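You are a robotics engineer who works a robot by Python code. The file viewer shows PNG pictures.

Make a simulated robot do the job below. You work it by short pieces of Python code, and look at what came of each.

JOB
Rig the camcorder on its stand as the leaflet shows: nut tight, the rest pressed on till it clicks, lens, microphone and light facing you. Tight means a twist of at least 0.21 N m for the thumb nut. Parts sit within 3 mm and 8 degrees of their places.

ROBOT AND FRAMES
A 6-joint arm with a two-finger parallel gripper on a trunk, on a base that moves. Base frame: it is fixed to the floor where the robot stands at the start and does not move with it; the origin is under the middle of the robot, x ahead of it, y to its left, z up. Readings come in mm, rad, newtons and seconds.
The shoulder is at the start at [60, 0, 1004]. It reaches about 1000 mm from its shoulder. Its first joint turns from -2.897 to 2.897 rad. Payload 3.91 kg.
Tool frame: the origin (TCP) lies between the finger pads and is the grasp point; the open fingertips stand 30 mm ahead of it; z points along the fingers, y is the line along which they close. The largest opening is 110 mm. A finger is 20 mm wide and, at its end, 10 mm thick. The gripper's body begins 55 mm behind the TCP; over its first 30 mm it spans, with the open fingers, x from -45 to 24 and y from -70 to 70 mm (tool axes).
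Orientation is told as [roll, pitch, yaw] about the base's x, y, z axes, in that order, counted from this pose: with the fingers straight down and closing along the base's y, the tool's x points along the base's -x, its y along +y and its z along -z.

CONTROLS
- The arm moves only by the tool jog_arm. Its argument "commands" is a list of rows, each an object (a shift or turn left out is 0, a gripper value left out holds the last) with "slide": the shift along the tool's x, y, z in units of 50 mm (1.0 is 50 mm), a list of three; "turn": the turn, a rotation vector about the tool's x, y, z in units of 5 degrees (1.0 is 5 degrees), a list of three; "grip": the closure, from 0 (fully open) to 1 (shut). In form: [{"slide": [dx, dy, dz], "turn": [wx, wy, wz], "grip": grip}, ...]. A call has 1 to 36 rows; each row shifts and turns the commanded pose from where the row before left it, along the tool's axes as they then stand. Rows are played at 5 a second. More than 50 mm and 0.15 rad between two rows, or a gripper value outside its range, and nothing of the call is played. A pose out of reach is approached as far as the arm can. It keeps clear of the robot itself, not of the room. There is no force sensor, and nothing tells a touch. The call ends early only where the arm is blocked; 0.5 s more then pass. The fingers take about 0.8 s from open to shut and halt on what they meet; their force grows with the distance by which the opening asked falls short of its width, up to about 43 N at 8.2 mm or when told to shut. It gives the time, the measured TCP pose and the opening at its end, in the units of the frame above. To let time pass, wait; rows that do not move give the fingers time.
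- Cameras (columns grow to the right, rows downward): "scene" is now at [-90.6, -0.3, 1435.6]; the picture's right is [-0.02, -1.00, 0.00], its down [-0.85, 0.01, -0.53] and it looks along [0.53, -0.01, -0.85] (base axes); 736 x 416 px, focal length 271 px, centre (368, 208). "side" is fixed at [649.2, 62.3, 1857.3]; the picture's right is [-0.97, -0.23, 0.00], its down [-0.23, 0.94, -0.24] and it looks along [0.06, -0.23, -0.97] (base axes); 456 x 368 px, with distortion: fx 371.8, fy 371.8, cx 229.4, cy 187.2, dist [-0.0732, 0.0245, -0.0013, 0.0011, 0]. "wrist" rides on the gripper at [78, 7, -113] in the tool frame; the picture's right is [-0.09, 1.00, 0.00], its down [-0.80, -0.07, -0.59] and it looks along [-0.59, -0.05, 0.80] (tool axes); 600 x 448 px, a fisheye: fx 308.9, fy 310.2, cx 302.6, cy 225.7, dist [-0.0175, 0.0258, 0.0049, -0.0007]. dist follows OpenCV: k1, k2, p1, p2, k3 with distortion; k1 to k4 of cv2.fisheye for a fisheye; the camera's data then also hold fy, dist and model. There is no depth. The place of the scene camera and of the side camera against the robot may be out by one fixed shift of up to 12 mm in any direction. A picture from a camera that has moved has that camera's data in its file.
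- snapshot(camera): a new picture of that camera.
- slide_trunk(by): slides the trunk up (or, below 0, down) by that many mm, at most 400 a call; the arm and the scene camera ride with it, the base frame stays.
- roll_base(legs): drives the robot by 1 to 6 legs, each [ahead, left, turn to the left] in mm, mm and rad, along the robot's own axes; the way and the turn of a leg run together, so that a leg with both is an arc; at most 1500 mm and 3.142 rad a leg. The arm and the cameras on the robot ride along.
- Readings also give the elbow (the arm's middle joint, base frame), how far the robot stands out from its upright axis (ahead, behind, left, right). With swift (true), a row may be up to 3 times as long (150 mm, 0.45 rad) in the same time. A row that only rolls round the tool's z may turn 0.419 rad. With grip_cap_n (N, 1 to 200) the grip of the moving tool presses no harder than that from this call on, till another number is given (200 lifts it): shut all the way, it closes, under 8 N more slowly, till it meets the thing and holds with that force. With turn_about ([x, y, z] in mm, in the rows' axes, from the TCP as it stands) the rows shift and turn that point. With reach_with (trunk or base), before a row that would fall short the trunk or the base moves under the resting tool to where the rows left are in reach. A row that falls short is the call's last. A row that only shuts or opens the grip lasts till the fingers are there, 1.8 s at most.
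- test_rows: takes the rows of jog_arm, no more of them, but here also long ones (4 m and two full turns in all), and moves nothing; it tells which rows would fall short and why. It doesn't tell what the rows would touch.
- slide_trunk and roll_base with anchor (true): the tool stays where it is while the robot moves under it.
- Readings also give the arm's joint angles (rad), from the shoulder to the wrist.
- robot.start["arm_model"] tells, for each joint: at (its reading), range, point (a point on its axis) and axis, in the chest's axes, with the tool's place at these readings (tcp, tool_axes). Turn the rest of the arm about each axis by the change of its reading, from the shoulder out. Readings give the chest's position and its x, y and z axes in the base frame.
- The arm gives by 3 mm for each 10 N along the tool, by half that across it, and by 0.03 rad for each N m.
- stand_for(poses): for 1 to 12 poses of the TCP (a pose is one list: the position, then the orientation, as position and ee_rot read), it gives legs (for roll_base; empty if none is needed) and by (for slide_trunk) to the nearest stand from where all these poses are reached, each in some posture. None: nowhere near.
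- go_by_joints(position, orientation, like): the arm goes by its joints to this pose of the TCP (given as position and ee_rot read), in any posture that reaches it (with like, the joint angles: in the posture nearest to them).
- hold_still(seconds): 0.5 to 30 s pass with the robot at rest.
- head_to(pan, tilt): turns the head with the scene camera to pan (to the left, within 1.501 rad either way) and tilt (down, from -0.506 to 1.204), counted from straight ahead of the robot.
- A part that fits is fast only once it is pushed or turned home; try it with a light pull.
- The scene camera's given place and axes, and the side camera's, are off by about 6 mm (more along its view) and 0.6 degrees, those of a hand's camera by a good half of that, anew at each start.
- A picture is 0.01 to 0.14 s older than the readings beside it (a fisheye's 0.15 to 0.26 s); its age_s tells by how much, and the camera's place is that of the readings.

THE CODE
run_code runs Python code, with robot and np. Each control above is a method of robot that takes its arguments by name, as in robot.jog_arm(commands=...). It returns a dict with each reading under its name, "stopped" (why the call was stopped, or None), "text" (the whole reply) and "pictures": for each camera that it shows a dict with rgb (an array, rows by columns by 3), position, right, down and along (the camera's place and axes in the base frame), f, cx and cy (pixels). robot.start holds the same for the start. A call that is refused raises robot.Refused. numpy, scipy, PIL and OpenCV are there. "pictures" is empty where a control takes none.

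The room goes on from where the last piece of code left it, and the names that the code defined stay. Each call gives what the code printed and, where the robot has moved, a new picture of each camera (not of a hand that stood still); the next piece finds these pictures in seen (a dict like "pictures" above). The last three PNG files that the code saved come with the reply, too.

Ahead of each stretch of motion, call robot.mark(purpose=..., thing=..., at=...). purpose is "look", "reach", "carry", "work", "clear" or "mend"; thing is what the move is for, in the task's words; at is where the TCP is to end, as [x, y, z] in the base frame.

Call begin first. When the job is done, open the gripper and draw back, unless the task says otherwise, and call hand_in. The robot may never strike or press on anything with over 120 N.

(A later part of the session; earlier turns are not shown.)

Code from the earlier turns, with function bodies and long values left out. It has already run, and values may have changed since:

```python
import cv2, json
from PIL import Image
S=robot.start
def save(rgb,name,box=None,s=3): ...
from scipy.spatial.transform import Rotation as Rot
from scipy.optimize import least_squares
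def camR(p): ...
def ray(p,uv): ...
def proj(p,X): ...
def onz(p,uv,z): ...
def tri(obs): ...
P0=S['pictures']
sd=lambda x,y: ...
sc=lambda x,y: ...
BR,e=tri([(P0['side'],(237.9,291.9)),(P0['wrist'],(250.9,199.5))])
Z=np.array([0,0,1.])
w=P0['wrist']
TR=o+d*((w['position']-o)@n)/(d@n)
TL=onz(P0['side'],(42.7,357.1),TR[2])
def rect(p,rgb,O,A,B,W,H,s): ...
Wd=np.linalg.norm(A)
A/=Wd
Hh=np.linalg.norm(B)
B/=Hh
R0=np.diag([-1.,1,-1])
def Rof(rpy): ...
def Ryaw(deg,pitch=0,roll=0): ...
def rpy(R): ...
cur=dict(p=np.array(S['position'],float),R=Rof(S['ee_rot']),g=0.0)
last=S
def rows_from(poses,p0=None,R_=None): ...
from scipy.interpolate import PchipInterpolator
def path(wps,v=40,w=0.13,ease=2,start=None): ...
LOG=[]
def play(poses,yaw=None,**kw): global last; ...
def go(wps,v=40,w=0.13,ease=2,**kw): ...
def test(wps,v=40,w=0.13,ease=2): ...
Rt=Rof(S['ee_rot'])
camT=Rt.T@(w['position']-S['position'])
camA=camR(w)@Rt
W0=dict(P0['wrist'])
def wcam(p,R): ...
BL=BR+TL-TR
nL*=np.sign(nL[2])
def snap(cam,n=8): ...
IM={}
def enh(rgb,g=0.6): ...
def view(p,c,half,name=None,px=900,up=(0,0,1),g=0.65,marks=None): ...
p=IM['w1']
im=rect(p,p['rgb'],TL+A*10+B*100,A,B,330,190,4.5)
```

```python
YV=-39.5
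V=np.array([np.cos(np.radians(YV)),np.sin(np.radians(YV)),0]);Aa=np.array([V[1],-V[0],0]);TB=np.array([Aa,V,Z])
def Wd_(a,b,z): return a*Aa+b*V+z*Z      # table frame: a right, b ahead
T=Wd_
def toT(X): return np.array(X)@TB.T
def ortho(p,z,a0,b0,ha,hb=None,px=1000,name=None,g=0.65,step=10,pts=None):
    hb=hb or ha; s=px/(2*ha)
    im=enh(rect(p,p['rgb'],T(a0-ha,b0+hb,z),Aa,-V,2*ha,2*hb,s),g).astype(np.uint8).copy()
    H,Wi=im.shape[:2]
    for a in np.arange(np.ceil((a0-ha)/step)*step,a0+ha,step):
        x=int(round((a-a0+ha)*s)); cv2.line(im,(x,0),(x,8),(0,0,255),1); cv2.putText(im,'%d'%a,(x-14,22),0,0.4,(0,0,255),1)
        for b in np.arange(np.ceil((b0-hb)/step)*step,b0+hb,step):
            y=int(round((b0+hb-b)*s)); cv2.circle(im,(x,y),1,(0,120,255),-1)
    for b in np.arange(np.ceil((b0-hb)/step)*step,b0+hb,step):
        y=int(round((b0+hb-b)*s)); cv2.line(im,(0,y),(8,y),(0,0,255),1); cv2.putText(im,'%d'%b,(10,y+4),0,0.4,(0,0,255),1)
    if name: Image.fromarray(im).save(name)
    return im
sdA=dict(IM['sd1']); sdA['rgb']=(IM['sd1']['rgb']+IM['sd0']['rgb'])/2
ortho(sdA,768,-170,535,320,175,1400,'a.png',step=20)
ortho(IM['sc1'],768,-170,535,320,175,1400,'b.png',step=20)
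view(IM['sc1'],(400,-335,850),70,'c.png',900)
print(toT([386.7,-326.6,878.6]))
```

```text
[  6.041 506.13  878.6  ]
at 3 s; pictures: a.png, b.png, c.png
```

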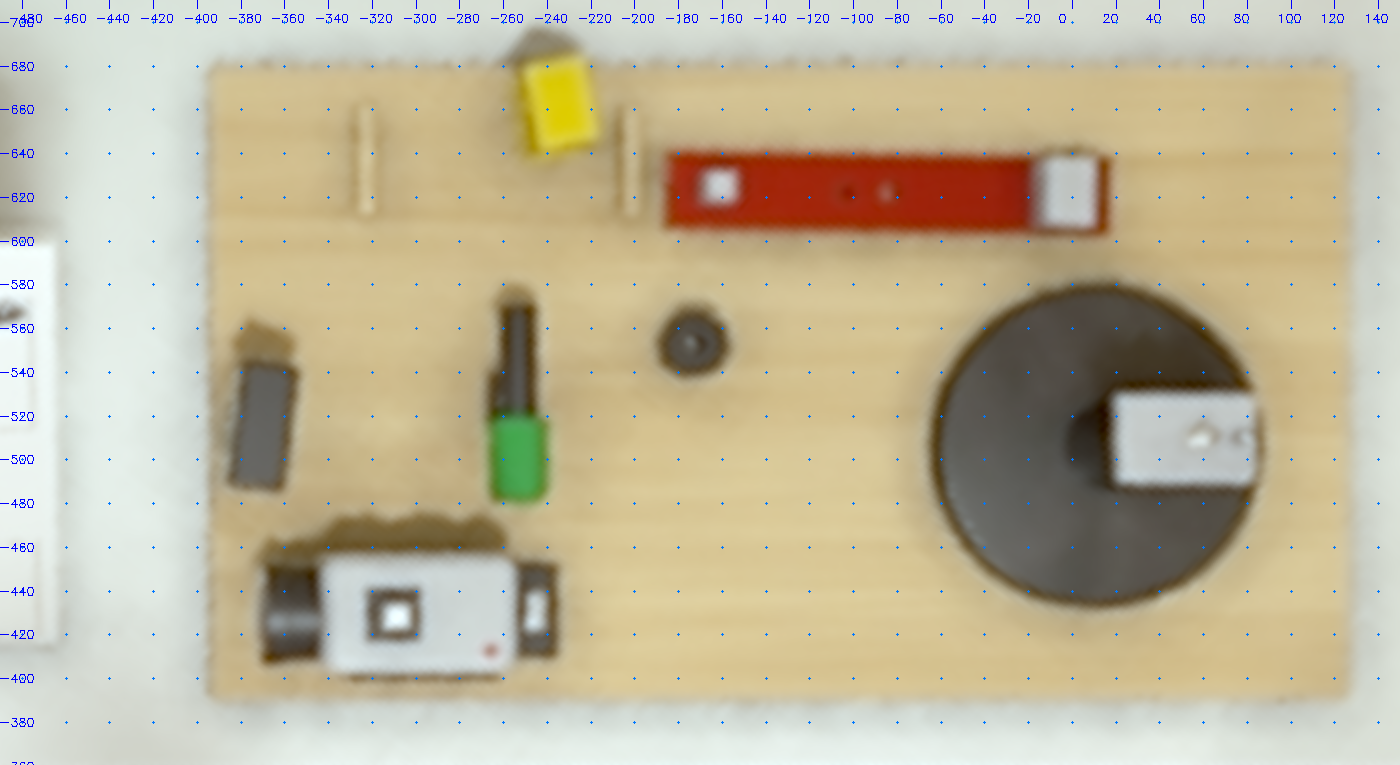

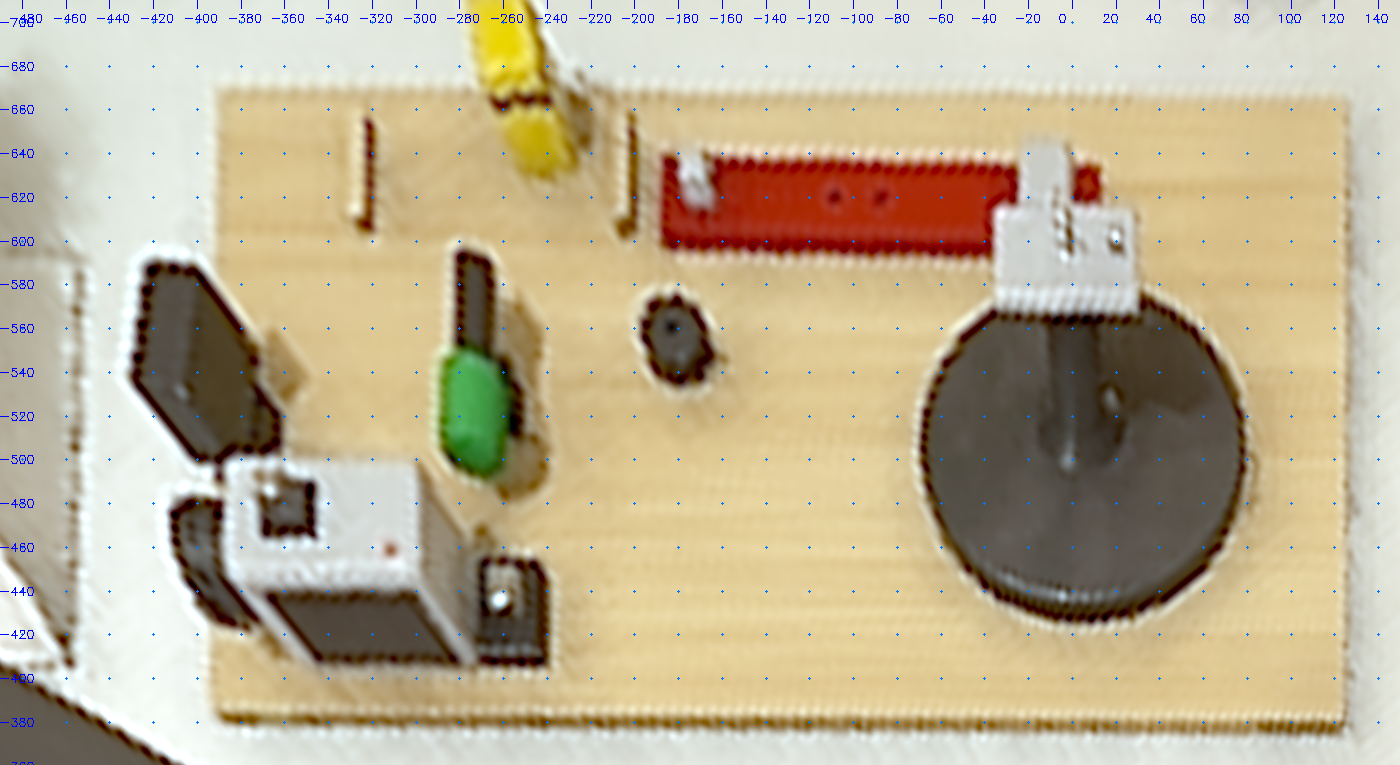

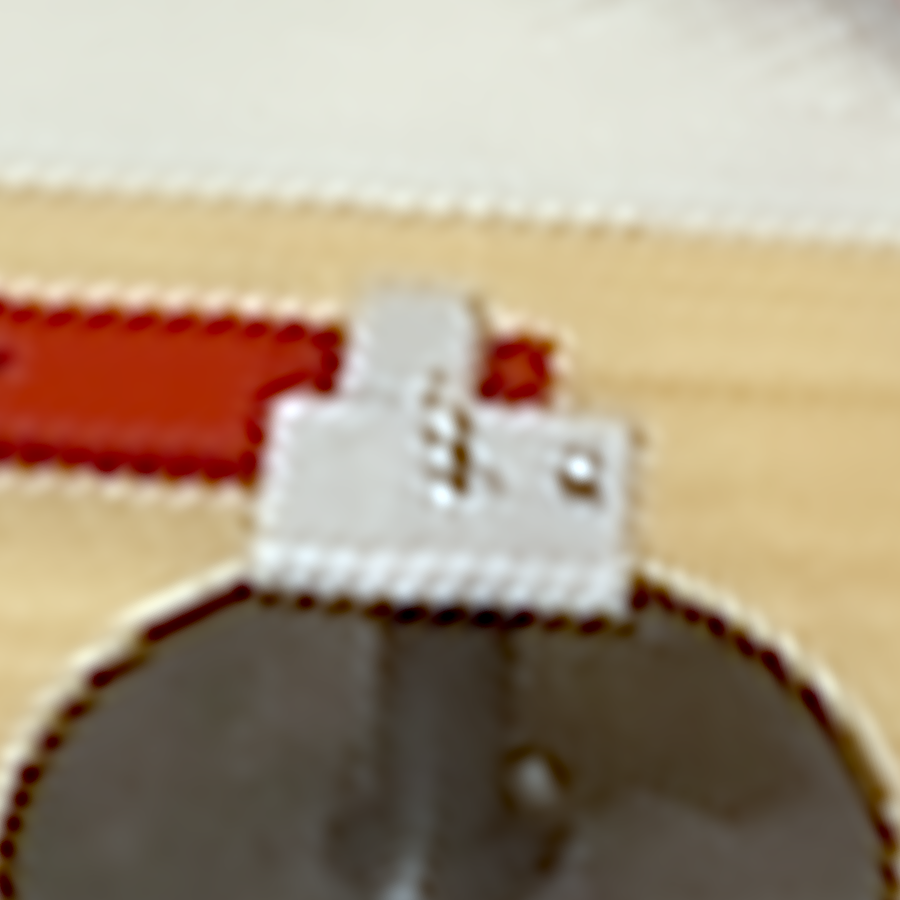

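```python
def G(mm): return 1-mm/110
def wp(a,b,z,th,gap=None,pitch=0): return (T(a,b,z),(th+YV,pitch),None if gap is None else G(gap))
print(toT(cur['p']))
W=[wp(-380,430,985,-40,90,-10),wp(-140,595,915,-90,60)]
test(W)
robot.mark(purpose='reach',thing='bar',at=T(-86,622,792).tolist())
go(W,v=45)
IM['w2']=snap('wrist',10); save(enh(IM['w2']['rgb']),'a.png',None,2.4)
```

```text
[-649.735  371.576 1020.   ]
17 rows
every row is in reach
t 7.3 pos [545.7, -272.8, 918.1] err [-2.5 -2.4  3.1] rot err [-0.    -0.004  0.005] gap 60.2 q [0.393, 0.771, 0.0, 1.319, 0.002, 1.045, 1.864] stopped None
at 7 s; pictures: scene, wrist, side, a.png
```

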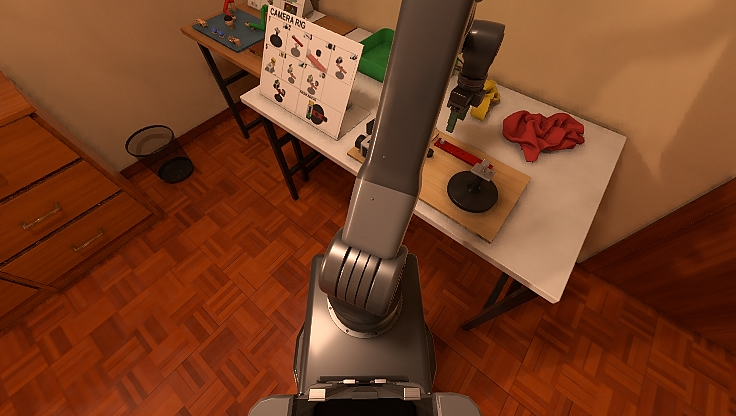

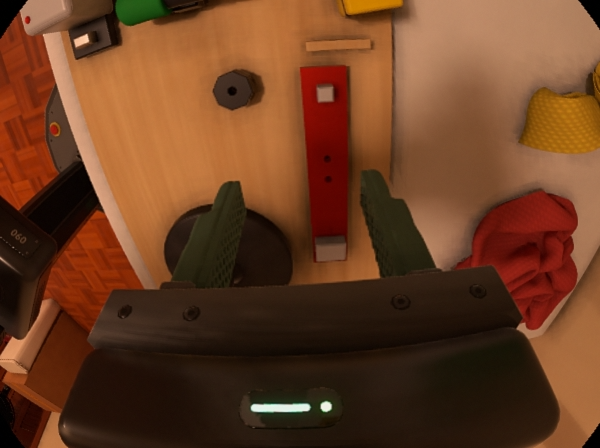

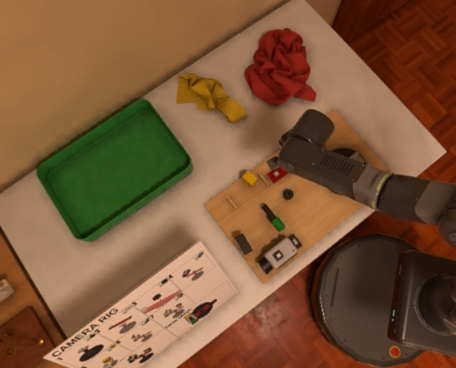

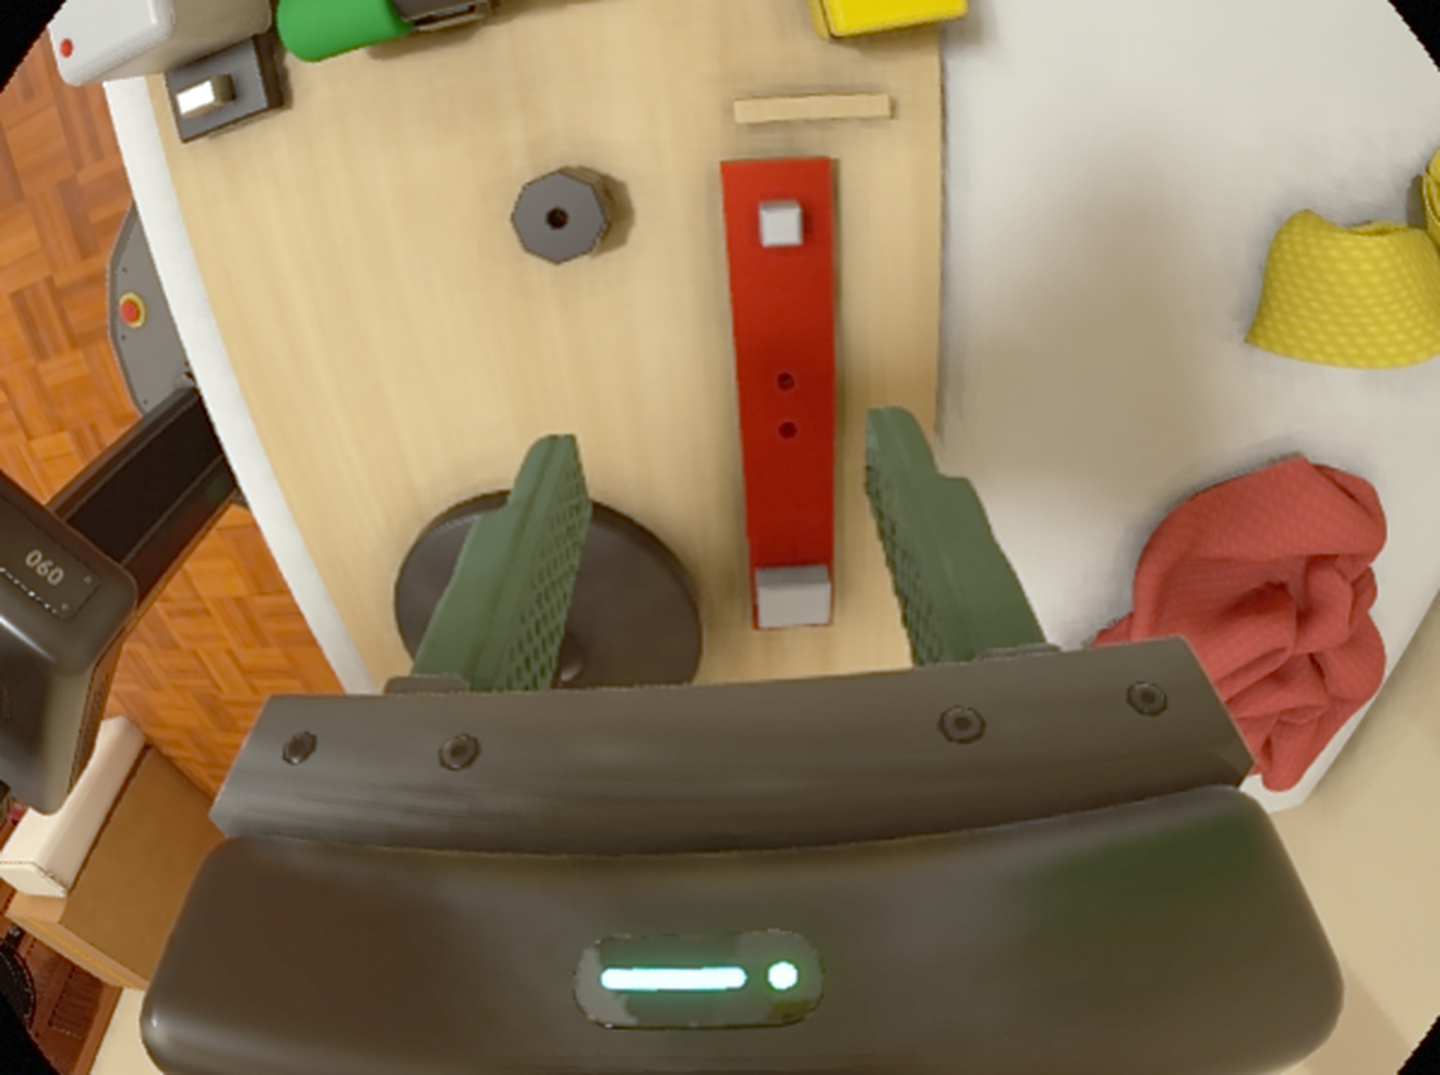

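```python
p=IM['w2']
print(p['position']-p['read'][1]@np.array([78,7,-113]),p['read'][0],p['cmd'][0],'\n',camR(p)@p['read'][1])
ortho(p,768,-100,590,125,80,1400,'a.png',step=10)
def crop(p,x0,y0,x1,y1,s=8,name='a.png',g=0.65,pts=None,step=10):
    a,b=np.meshgrid(x0+np.arange(int((x1-x0)*s))/s,y0+np.arange(int((y1-y0)*s))/s)
    im=enh(np.clip(cv2.remap(p['rgb'].astype(np.float32),a.astype(np.float32),b.astype(np.float32),cv2.INTER_CUBIC),0,255),g).astype(np.uint8).copy()
    for x in range(int(np.ceil(x0/step)*step),int(x1),step):
        X=int((x-x0)*s);cv2.line(im,(X,0),(X,8),(0,0,255),1);cv2.putText(im,str(x),(X-12,22),0,0.4,(0,0,255),1)
    for y in range(int(np.ceil(y0/step)*step),int(y1),step):
        Y=int((y-y0)*s);cv2.line(im,(0,Y),(8,Y),(0,0,255),1);cv2.putText(im,str(y),(10,Y+4),0,0.4,(0,0,255),1)
    if pts is not None:
        for q in np.reshape(pts,(-1,2)): cv2.drawMarker(im,(int(round((q[0]-x0)*s)),int(round((q[1]-y0)*s))),(255,0,255),cv2.MARKER_CROSS,9,1)
    if name: Image.fromarray(im).save(name)
    return im
R_=p['read'][1]; tcp=p['position']-R_@np.array([78,7,-113])
F=[[x,y*30.1+yy*y,30] for x in(-10,10) for y in(-1,1) for yy in (0,10)]+[[0,0,0],[0,0,30],[0,-30.1,0],[0,30.1,0]]
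crop(p,190,155,420,290,6,'b.png',pts=proj(p,tcp+np.array(F)@R_.T))
```

```text
[ 548.481 -270.059  918.224] [ 545.7 -272.8  918.1] [ 548.168 -270.439  915.   ] 
 [[-0.089  0.996 -0.   ]
 [-0.8   -0.072 -0.596]
 [-0.593 -0.053  0.803]]
at 7 s; pictures: a.png, b.png
```

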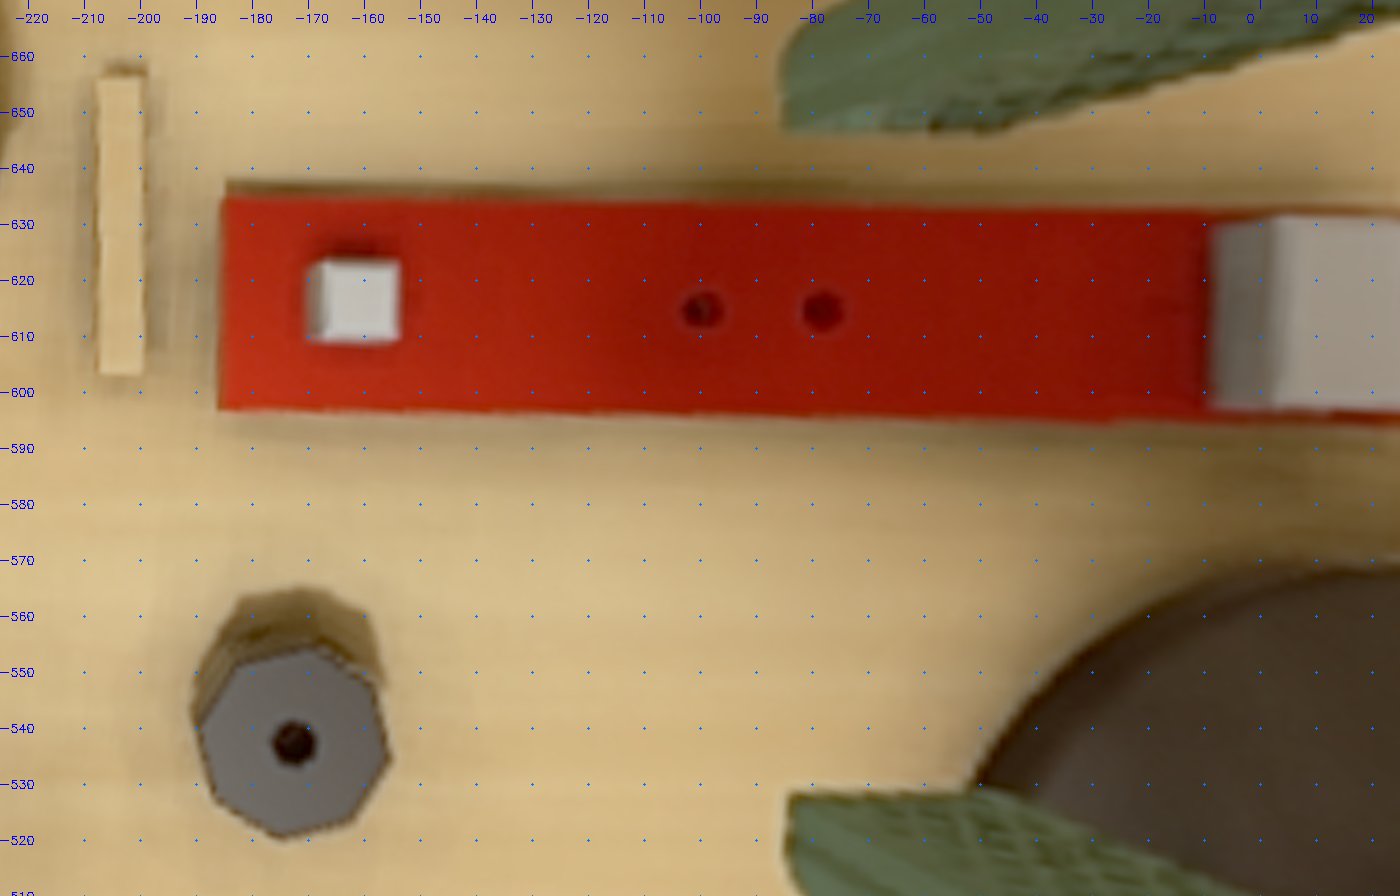

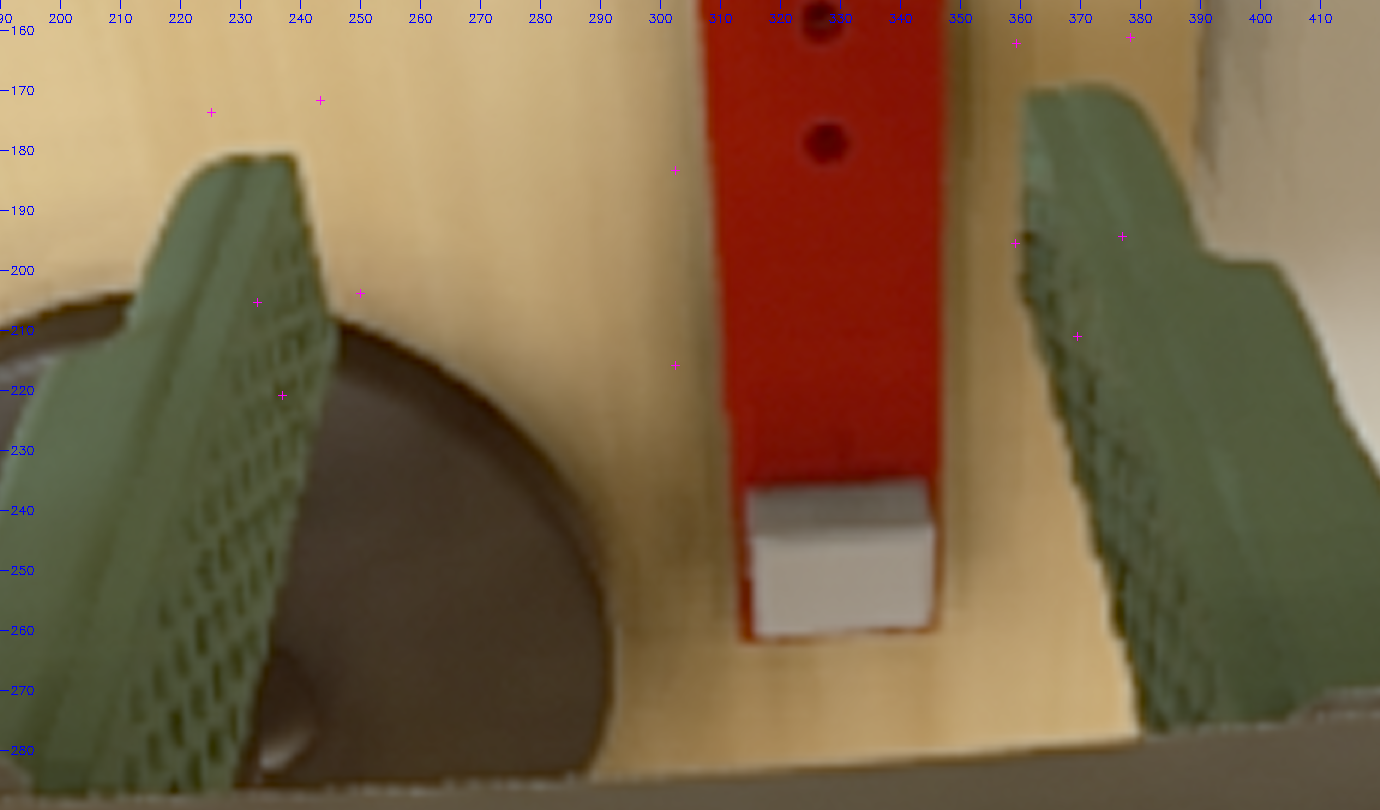

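```python
AM=S['arm_model']
def fk(r):
    q=np.array(r['joint angles'])-AM['at']; M=np.eye(4)
    for i in range(7):
        ax=np.array(AM['axis'][i]); 
        if np.linalg.norm(ax)<.5: continue
        Ri=Rot.from_rotvec(ax/np.linalg.norm(ax)*q[i]).as_matrix(); pt=np.array(AM['point'][i])
        Mi=np.eye(4);Mi[:3,:3]=Ri;Mi[:3,3]=pt-Ri@pt;M=M@Mi
    C=np.array(r['chest axes']).T
    return np.array(r['chest position'])+C@(M[:3,:3]@AM['tcp']+M[:3,3]), C@M[:3,:3]@np.array(AM['tool_axes']).T
for r,k in [(S,'w0'),(LOG[0][2],'w1'),(LOG[1][2],'w2')]:
    p=IM[k];f,Rf=fk(r);Rc=camR(p).T@np.array([[-0.089,0.996,0],[-0.8005,-0.0712,-0.595],[-0.5925,-0.053,0.8038]])
    print(k,'fk',f,'read',r['position'],'cam',p['position']-Rc@[78,7,-113],'cmd',p['cmd'][0],r['chest position'],r['robot x, y, heading'])
    print('   rot fk',rpy(Rf),'read',r['ee_rot'],'cam',rpy(Rc),'cmd',rpy(p['cmd'][1]))
print([robot.snapshot(camera='wrist')['pictures']['wrist']['position'] for i in range(3)])
print(last['text'])
crop(IM['w2'],0,0,200,130,7,'a.png');crop(IM['w2'],200,0,420,200,6,'b.png');crop(IM['w0'],0,100,230,290,6,'c.png')
```

```text
w0 fk [ 469.783  180.359 1026.784] read [471.3, 180.9, 1027.0] cam [ 469.766  181.083 1025.578] cmd [ 471.3  180.9 1027. ] [0.4, 1.2, 1003.5] [-0.8, -0.9, -0.004]
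   rot fk [-0.  0.  0.] read [0.001, 0.002, 0.0] cam [-0.002  0.003  0.   ] cmd [ 0.001  0.002 -0.   ]
w1 fk [ 696.675  262.314 1022.3  ] read [698.0, 262.8, 1021.6] cam [ 697.672  263.81  1021.02 ] cmd [ 700.  265. 1020.] [0.6, 0.8, 1002.6] [-0.8, -0.9, -0.004]
   rot fk [ 0.003 -0.577 -0.563] read [0.001, -0.576, -0.563] cam [ 0.    -0.576 -0.561] cmd [ 0.    -0.576 -0.559]
w2 fk [ 546.324 -273.023  919.196] read [545.7, -272.8, 918.1] cam [ 548.434 -270.091  918.27 ] cmd [ 548.168 -270.439  915.   ] [1.2, -1.0, 1003.7] [-0.8, -0.9, -0.004]
   rot fk [ 0.004  0.004 -2.258] read [0.003, 0.002, -2.255] cam [ 0.003  0.001 -2.256] cmd [ 0.    0.   -2.26]
[array([ 602.8, -214. , 1031.4]), array([ 602.8, -214. , 1031.4]), array([ 602.8, -214. , 1031.4])]
time_s: 7.3
position: [545.7, -272.8, 918.1]
ee_rot: [0.003, 0.002, -2.255]
finger_gap: 60.2
joint angles: [0.393, 0.771, 0.0, 1.319, 0.002, 1.045, 1.864]
elbow: [305.9, -101.4, 1348.3]
joints allow a turn about the tool's z of: [1.047, -4.887]
trunk travel left (down, up): [-419.0, 121.0]
robot x, y, heading: [-0.8, -0.9, -0.004]
stands out: [626.0, 280.0, 280.0, 326.0]
chest position: [1.2, -1.0, 1003.7]
chest axes: [[1.0, 0.0, -0.0013], [0.0, 1.0, 0.0008], [0.0013, -0.0008, 1.0]]
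head pan, tilt: [-0.016, 1.011]
at 7 s; pictures: a.png, b.png, c.png
```

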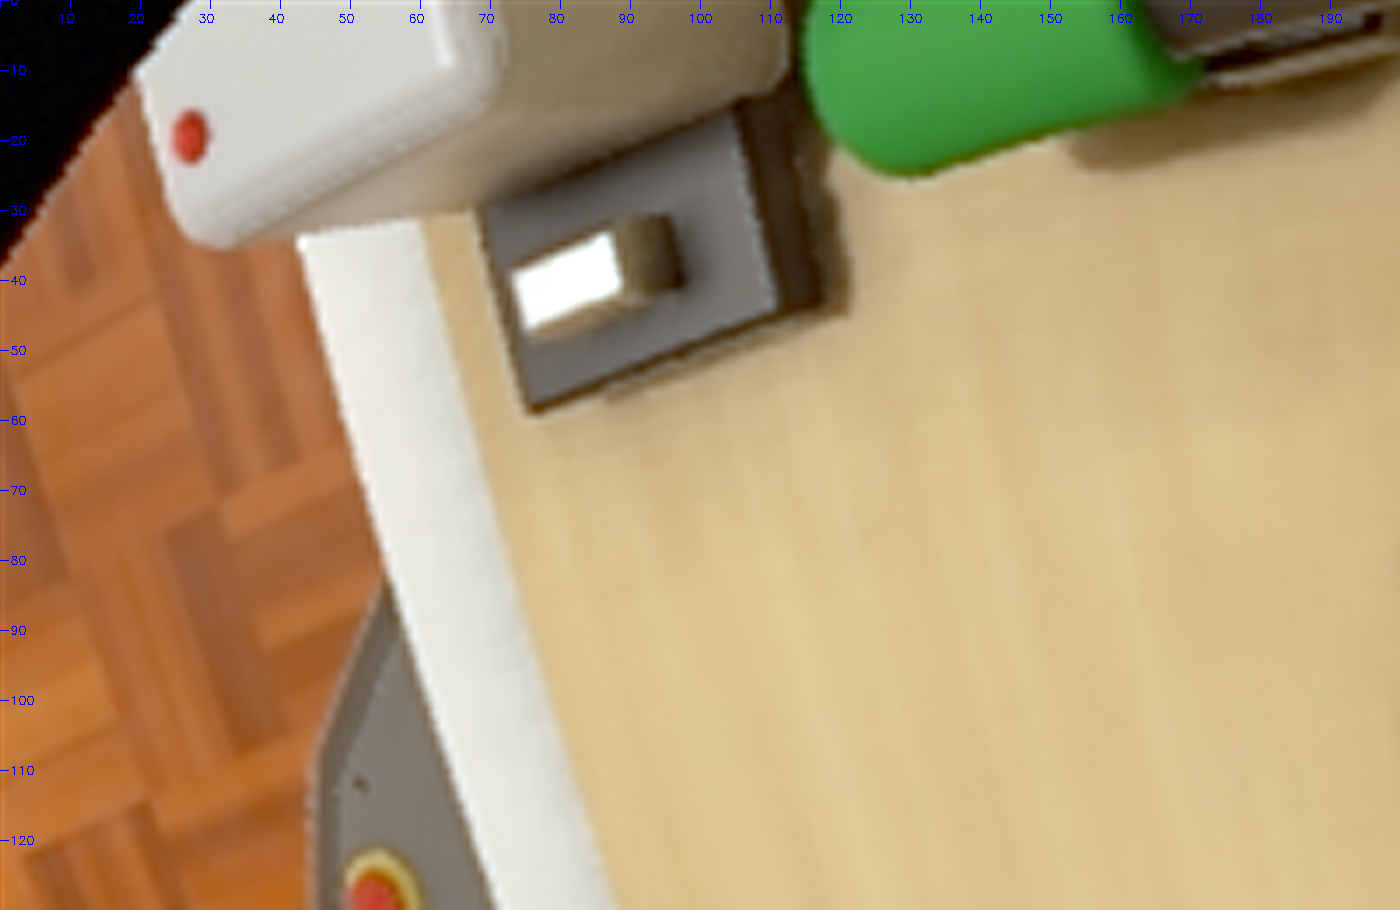

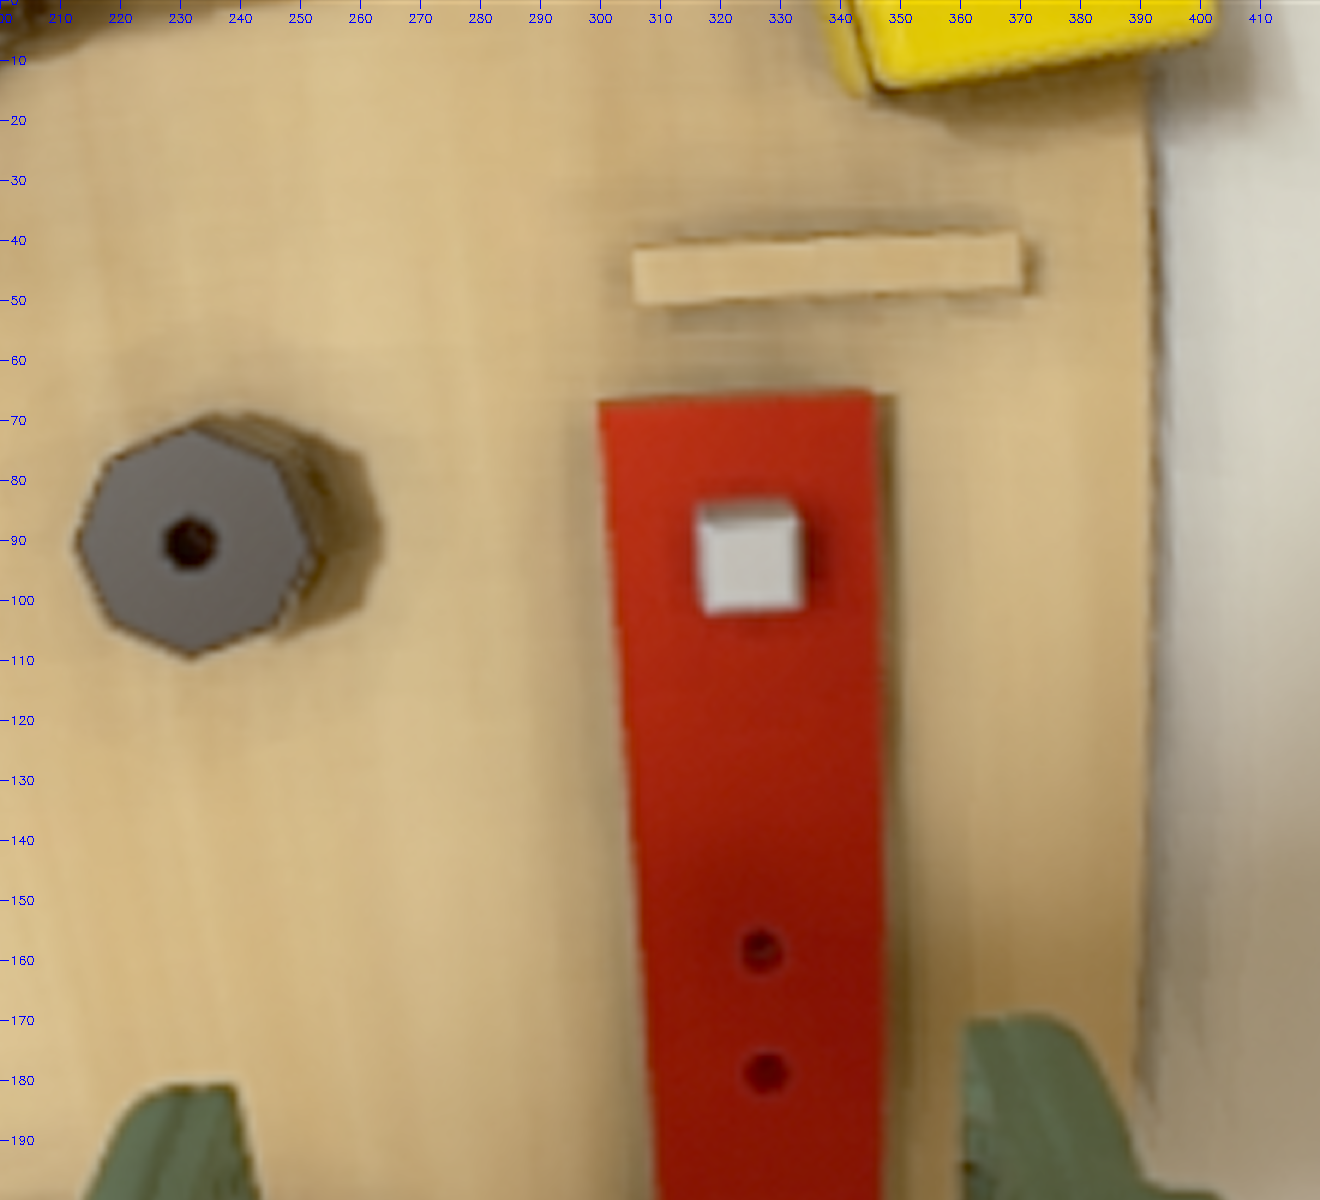

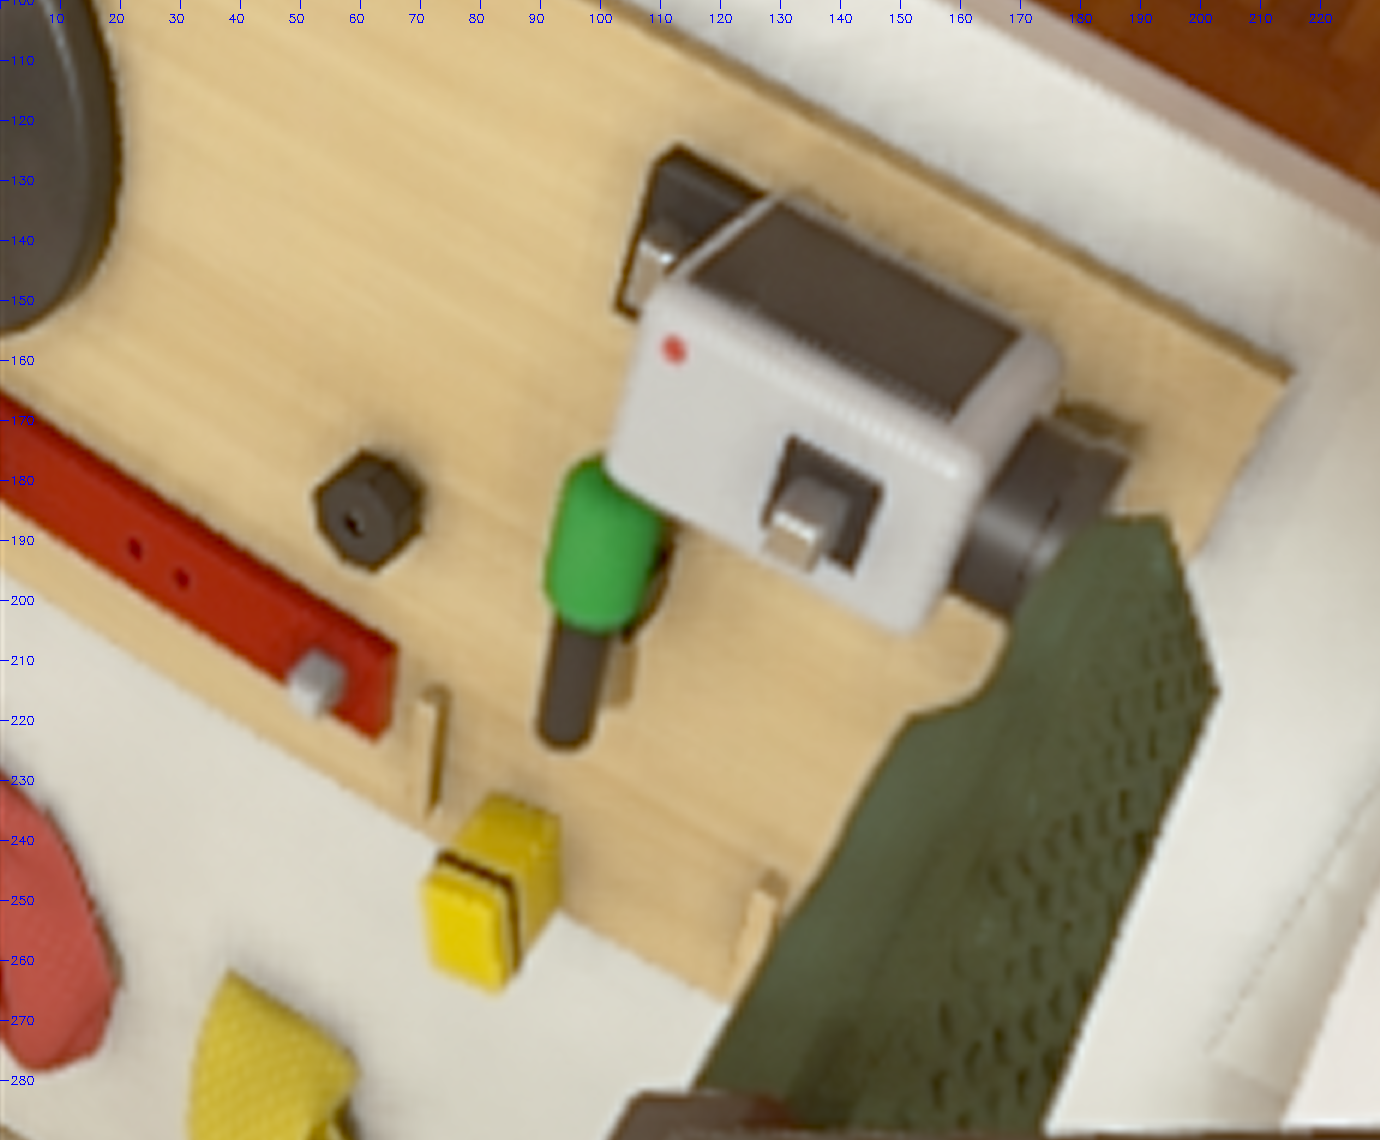

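```python
CA0=np.array([[-0.089,0.996,0],[-0.8005,-0.0712,-0.595],[-0.5925,-0.053,0.8038]]);u_,_,v_=np.linalg.svd(CA0);CA0=u_@v_
CT0=np.array([78.,7,-113])
def meanR(Rs,w=None): return Rot.from_matrix(Rs).mean(w).as_matrix()
def setpose(k,r):
    p=IM[k];f,Rf=fk(r);Rc=camR(p).T@CA0;u_,_,v_=np.linalg.svd(Rc);Rc=u_@v_
    p['tp']=0.45*np.array(r['position'])+0.35*f+0.2*(p['position']-Rc@CT0); p['tR']=meanR([Rof(r['ee_rot']),Rf,Rc],[.4,.4,.2]); p['chest']=np.array(r['chest position'])
for r,k in [(S,'w0'),(LOG[0][2],'w1'),(LOG[1][2],'w2')]: setpose(k,r)
OBS=[]
def ob(k,d,sig=0.5,conv=None):
    for n,uv in d.items():
        OBS[:]=[o for o in OBS if not(o[0]==k and o[1]==n)]
        OBS.append((k,n,np.array(conv(*uv) if conv else uv,float),sig))
def oconv(p,z,a0,b0,ha,hb,px):
    s=px/(2*ha); return lambda x,y: proj(p,T(a0-ha+x/s,b0+hb-y/s,z))
def vconv(p,vc): return lambda x,y: proj(p,vc['position']+300*ray(vc,(x,y)))
ob('w2',dict(red=(27.2,19.5),nut=(231.7,90.5),pinh=(326.8,158.5),cenh=(327.7,178.8),speg=(325.3,93.8),barFL=(299.7,67),barBL=(345.3,65),bpeg=(80.9,40.3)),0.4)
ob('w0',dict(red=(112.3,158.2),nut=(58.8,187.2),cenh=(22.5,191.5),pinh=(30.2,196.3),speg=(51.5,216.2),barBL=(62.7,223.7),bFL=(214.7,163.5),mpeg=(132.2,190.5)))
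_,vc=view(IM['w1'],(610,-70,790),110,None,1000)
ob('w1',dict(nut=(820,178),cenh=(800,39),pinh=(762,58),speg=(640,83),barBL=(549,131),barFL=(638,166),bFL=(843,967),mpeg=(928,350)),0.6,vconv(IM['w1'],vc))
ob('sd1',dict(red=(491,650),nut=(693,343),cenh=(887,191),pinh=(847,192),speg=(720,187),barBL=(667,153),barFL=(667,227),bFL=(208,698),bBL=(210,65),bBR=(1352,70),bFR=(1352,703),mpeg=(396,616),bpeg=(536,609)),0.4,oconv(sdA,768,-170,535,320,175,1400))
ob('sc1',dict(red=(390,549),nut=(671,327),cenh=(881,197),pinh=(834,197),speg=(692,165),barBL=(663,156),bFL=(216,711),bBL=(218,91),bBR=(1348,98),bFR=(1347,719)),0.5,oconv(IM['sc1'],768,-170,535,320,175,1400))
CAL=dict(m=np.zeros(6));PT={};DP={}
def camof(k,m=None,d=None):
    p=IM[k]; m=CAL['m'] if m is None else m; d=DP.get(k,np.zeros(6)) if d is None else d
    c={a:b for a,b in p.items()}
    if k[0]=='w':
        R=Rot.from_rotvec(d[3:]).as_matrix()@p['tR'];t=p['tp']+d[:3]
        A_=CA0@Rot.from_rotvec(m[3:]).as_matrix().T@R.T; c['position']=t+R@(CT0+m[:3]); c['TP']=t;c['TR']=R
    else:
        A_=camR(p)@Rot.from_rotvec(d[3:]).as_matrix().T; c['position']=p['position']+d[:3]
    c['right'],c['down'],c['along']=A_; return c
EXTRA=[]
def BA(verbose=True):
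    ks=sorted({o[0] for o in OBS}); ns=sorted({o[1] for o in OBS if sum(q[1]==o[1] for q in OBS)>1})
    O=[o for o in OBS if o[1] in ns]
    for n in ns:
        if n not in PT: PT[n]=tri([(camof(o[0]),o[2]) for o in O if o[1]==n])[0]
    x0=np.r_[CAL['m'],np.concatenate([DP.get(k,np.zeros(6)) for k in ks]),np.concatenate([PT[n] for n in ns])]
    by={k:[o for o in O if o[0]==k] for k in ks}
    def unpack(x): return x[:6],{k:x[6+6*i:12+6*i] for i,k in enumerate(ks)},{n:x[6+6*len(ks)+3*i:9+6*len(ks)+3*i] for i,n in enumerate(ns)}
    def res(x):
        m,D,P=unpack(x); r=[m[:3]/2.5,m[3:]/0.005]
        for k in ks:
            r+=[D[k]/([.5,.5,.5,.0015,.0015,.0015] if k[0]=='w' else [9,9,12,.01,.01,.01])]
            if by[k]:
                c=camof(k,m,D[k]); r.append(((proj(c,[P[o[1]] for o in by[k]]).reshape(-1,2)-[o[2] for o in by[k]])/np.array([o[3] for o in by[k]])[:,None]).ravel())
        for f in EXTRA: r.append(np.atleast_1d(f(m,P)))
        return np.concatenate(r)
    s=least_squares(res,x0,x_scale='jac',loss='soft_l1',f_scale=2)
    m,D,P=unpack(s.x);CAL['m']=m;DP.update(D);PT.update(P)
    sg=np.sqrt(np.diag(np.linalg.inv(s.jac.T@s.jac)));sm,sD,sP=unpack(sg)
    print('cost',round(s.cost,1),'n',len(O),'mount',m[:3],np.degrees(m[3:]),'sd',sm[:3],np.degrees(sm[3:]))
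    if verbose:
        for k in ks:
            c=camof(k);bad=[(o[1],(proj(c,P[o[1]])-o[2]).round(1).tolist()) for o in by[k] if np.abs(proj(c,P[o[1]])-o[2]).max()>2*o[3]]
            print(k,D[k][:3].round(1),np.degrees(D[k][3:]).round(2),bad)
    for n in ns:
        if verbose is True or (verbose and n in verbose): print('%7s'%n,toT(P[n]).round(1),'sd',sP[n].round(1))
def samez(*ns,s=0.4): return lambda m,P: (np.array([P[n][2] for n in ns])-np.mean([P[n][2] for n in ns]))/s
EXTRA[:]=[samez('bFL','bBL','bBR','bFR'),samez('cenh','pinh','barBL','barFL')]
BA()
```

```text
cost 9.5 n 47 mount [ 1.319 -2.186  1.989] [-0.304 -0.084  0.135] sd [1.314 1.595 1.822] [0.135 0.211 0.205]
sc1 [-2.8 -1.4  4.3] [-0.2  -0.32  0.25] []
sd1 [-3.5 -0.5 -3.3] [0.08 0.24 0.03] []
w0 [-0.1 -0.2 -0.1] [ 0.02  0.01 -0.04] []
w1 [0.2 0.1 0. ] [-0.01 -0.02  0.05] []
w2 [-0.   0.1  0.1] [ 0.01  0.01 -0.01] []
    bBL [-390.9  670.4  777.5] sd [2.4 1.9 2.6]
    bBR [125.3 668.7 777.5] sd [2.2 3.1 2.6]
    bFL [-390.9  384.6  777.5] sd [1.2 1.1 2.5]
    bFR [126.  382.9 777.5] sd [2.3 2.3 2.6]
  barBL [-186.   631.   786.3] sd [1.3 1.6 2.7]
  barFL [-186.8  596.2  786.4] sd [1.2 1.4 2.7]
   bpeg [-248.   425.9  801.9] sd [1.1 1.1 2.8]
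   cenh [-87.  612.2 786.4] sd [1.2 1.9 2.7]
   mpeg [-317.4  424.7  854.8] sd [0.9 1.1 2.3]
    nut [-176.3  543.4  796.4] sd [1.  1.2 2.5]
   pinh [-106.7  612.3  786.5] sd [1.2 1.8 2.7]
    red [-274.8  409.7  839.1] sd [0.8 0.8 2.3]
   speg [-166.3  613.4  798.8] sd [1.2 1.6 2.7]
at 7 s; pictures: none, as the robot has not moved
```

```python
a=np.hstack([crop(IM['w0'],165,165,225,235,10,None,g=0.5),crop(IM['w0'],395,155,455,225,10,None,g=0.5)])
b=np.hstack([crop(IM['w2'],205,165,265,235,10,None,g=0.5),crop(IM['w2'],345,155,405,225,10,None,g=0.5)])
c=np.hstack([crop(IM['w1'],165,165,225,235,10,None,g=0.5),crop(IM['w1'],395,155,455,225,10,None,g=0.5)])
Image.fromarray(c).save('a.png');Image.fromarray(b).save('b.png')
```

```text
at 7 s; pictures: a.png, b.png
```

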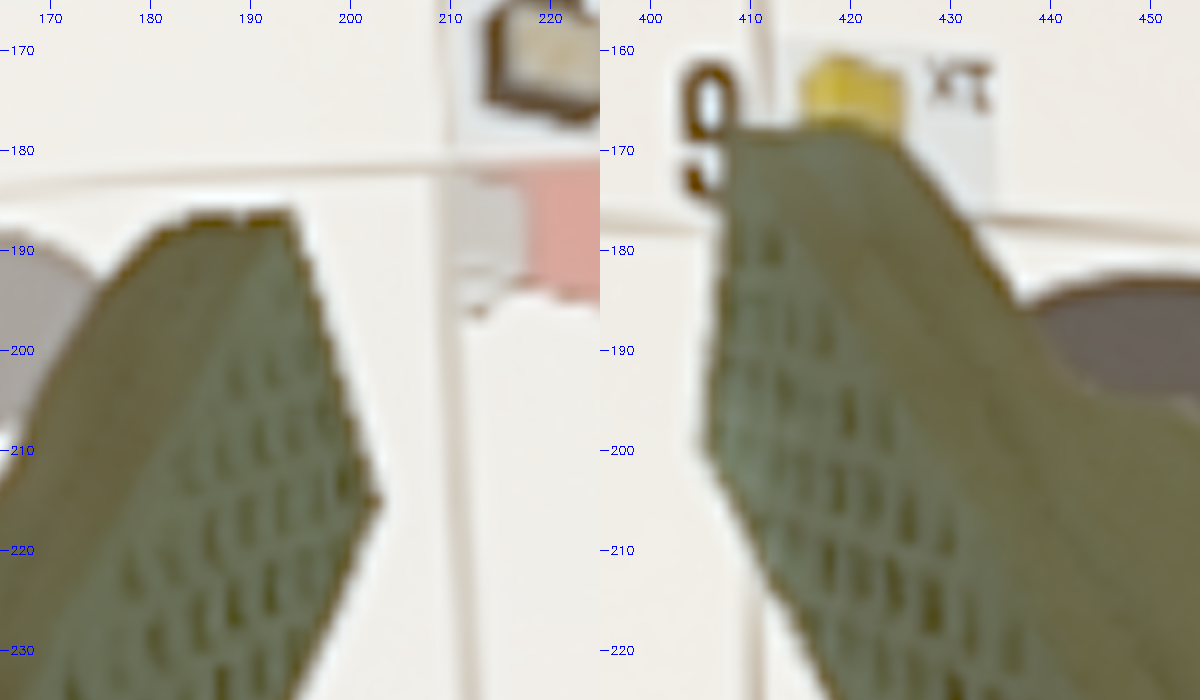

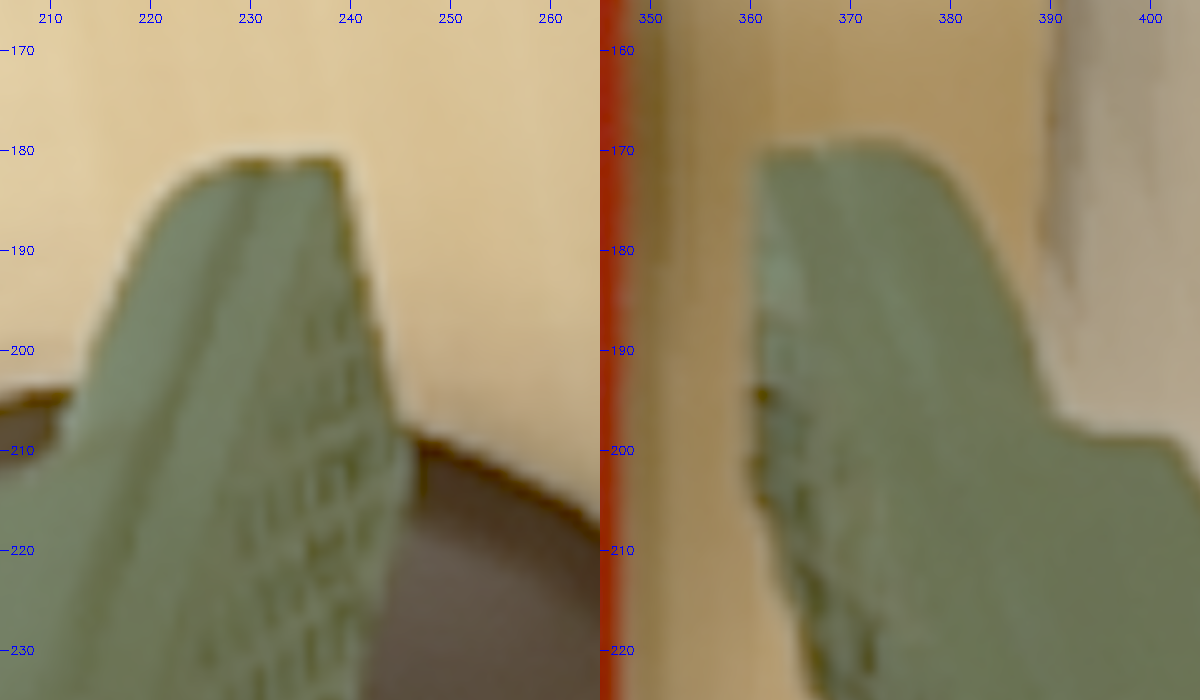

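```python
def toolcam(m=None):
    m=CAL['m'] if m is None else m
    c={k:v for k,v in W0.items() if k!='rgb'};A_=CA0@Rot.from_rotvec(m[3:]).as_matrix().T
    c.update(position=CT0+m[:3],right=A_[0],down=A_[1],along=A_[2]);return c
FO=[(1,-1,110,(194.4,185.7)),(-1,-1,110,(203.3,215.2)),(1,1,110,(407.8,167.8)),(-1,1,110,(405.2,200.3)),
    (1,-1,60.1,(239.2,180.4)),(-1,-1,60.1,(246.5,211.3)),(1,1,60.1,(360.4,169.8)),(-1,1,60.1,(359.8,202.5))]
for mm in [np.zeros(6),CAL['m']]:
    c=toolcam(mm)
    def rs(x): return np.concatenate([proj(c,[x[0]+sx*x[3],x[1]+sy*(g/2+x[4]),x[2]])-uv for sx,sy,g,uv in FO])
    s=least_squares(rs,[0,0,30,10,0]);print(s.x,s.fun.round(1))
```

```text
[-0.884 -0.912 23.506  9.558  0.376] [-0.1 -0.6  0.1 -0.1  0.3  0.3 -0.2 -0.3  0.1 -0.3 -0.2  0.1 -0.1  0.6  0.1  0.4]
[ 0.24  -2.516 25.432  9.566  0.374] [-0.2 -0.1  0.2  0.3  0.1 -0.2 -0.3 -0.8  0.2 -0.  -0.1  0.4 -0.1  0.3  0.2  0.1]
at 7 s; pictures: none, as the robot has not moved
```

```python
def shot(k,n=8):
    IM[k]=snap('wrist',n); setpose(k,last); p=IM[k]
    e=np.degrees(rpy(p['tR']))
    print(k,'TCP(table)',toT(p['tp']).round(2),'roll,pitch',e[:2].round(2),'theta',round((e[2]-YV+180)%360-180,2),'| minus cmd',toT(p['tp']-cur['p']).round(2)); return p
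def rebase(k):
    c=camof(k); cur['p']=c['TP'].copy(); cur['R']=c['TR'].copy()
rebase('w2')
go([wp(-87,612.2,836,-90.8,56)],v=30)
p=shot('w3'); save(enh(p['rgb']),'a.png',None,2.4)
crop(p,230,0,400,240,5,'b.png',pts=proj(camof('w3'),[PT[n] for n in ['cenh','pinh','speg','barFL','barBL']]))
```

```text
t 8.9 pos [528.6, -321.3, 833.4] err [ 0.9  1.  -2.6] rot err [-0.     0.003 -0.006] gap 56.8 q [0.485, 0.925, 0.0, 1.319, 0.0, 0.899, 1.792] stopped None
w3 TCP(table) [-88.44 612.35 832.88] roll,pitch [-0.14 -0.02] theta -91.01 | minus cmd [-1.44  0.15 -3.12]
at 9 s; pictures: scene, wrist, side, a.png, b.png
```

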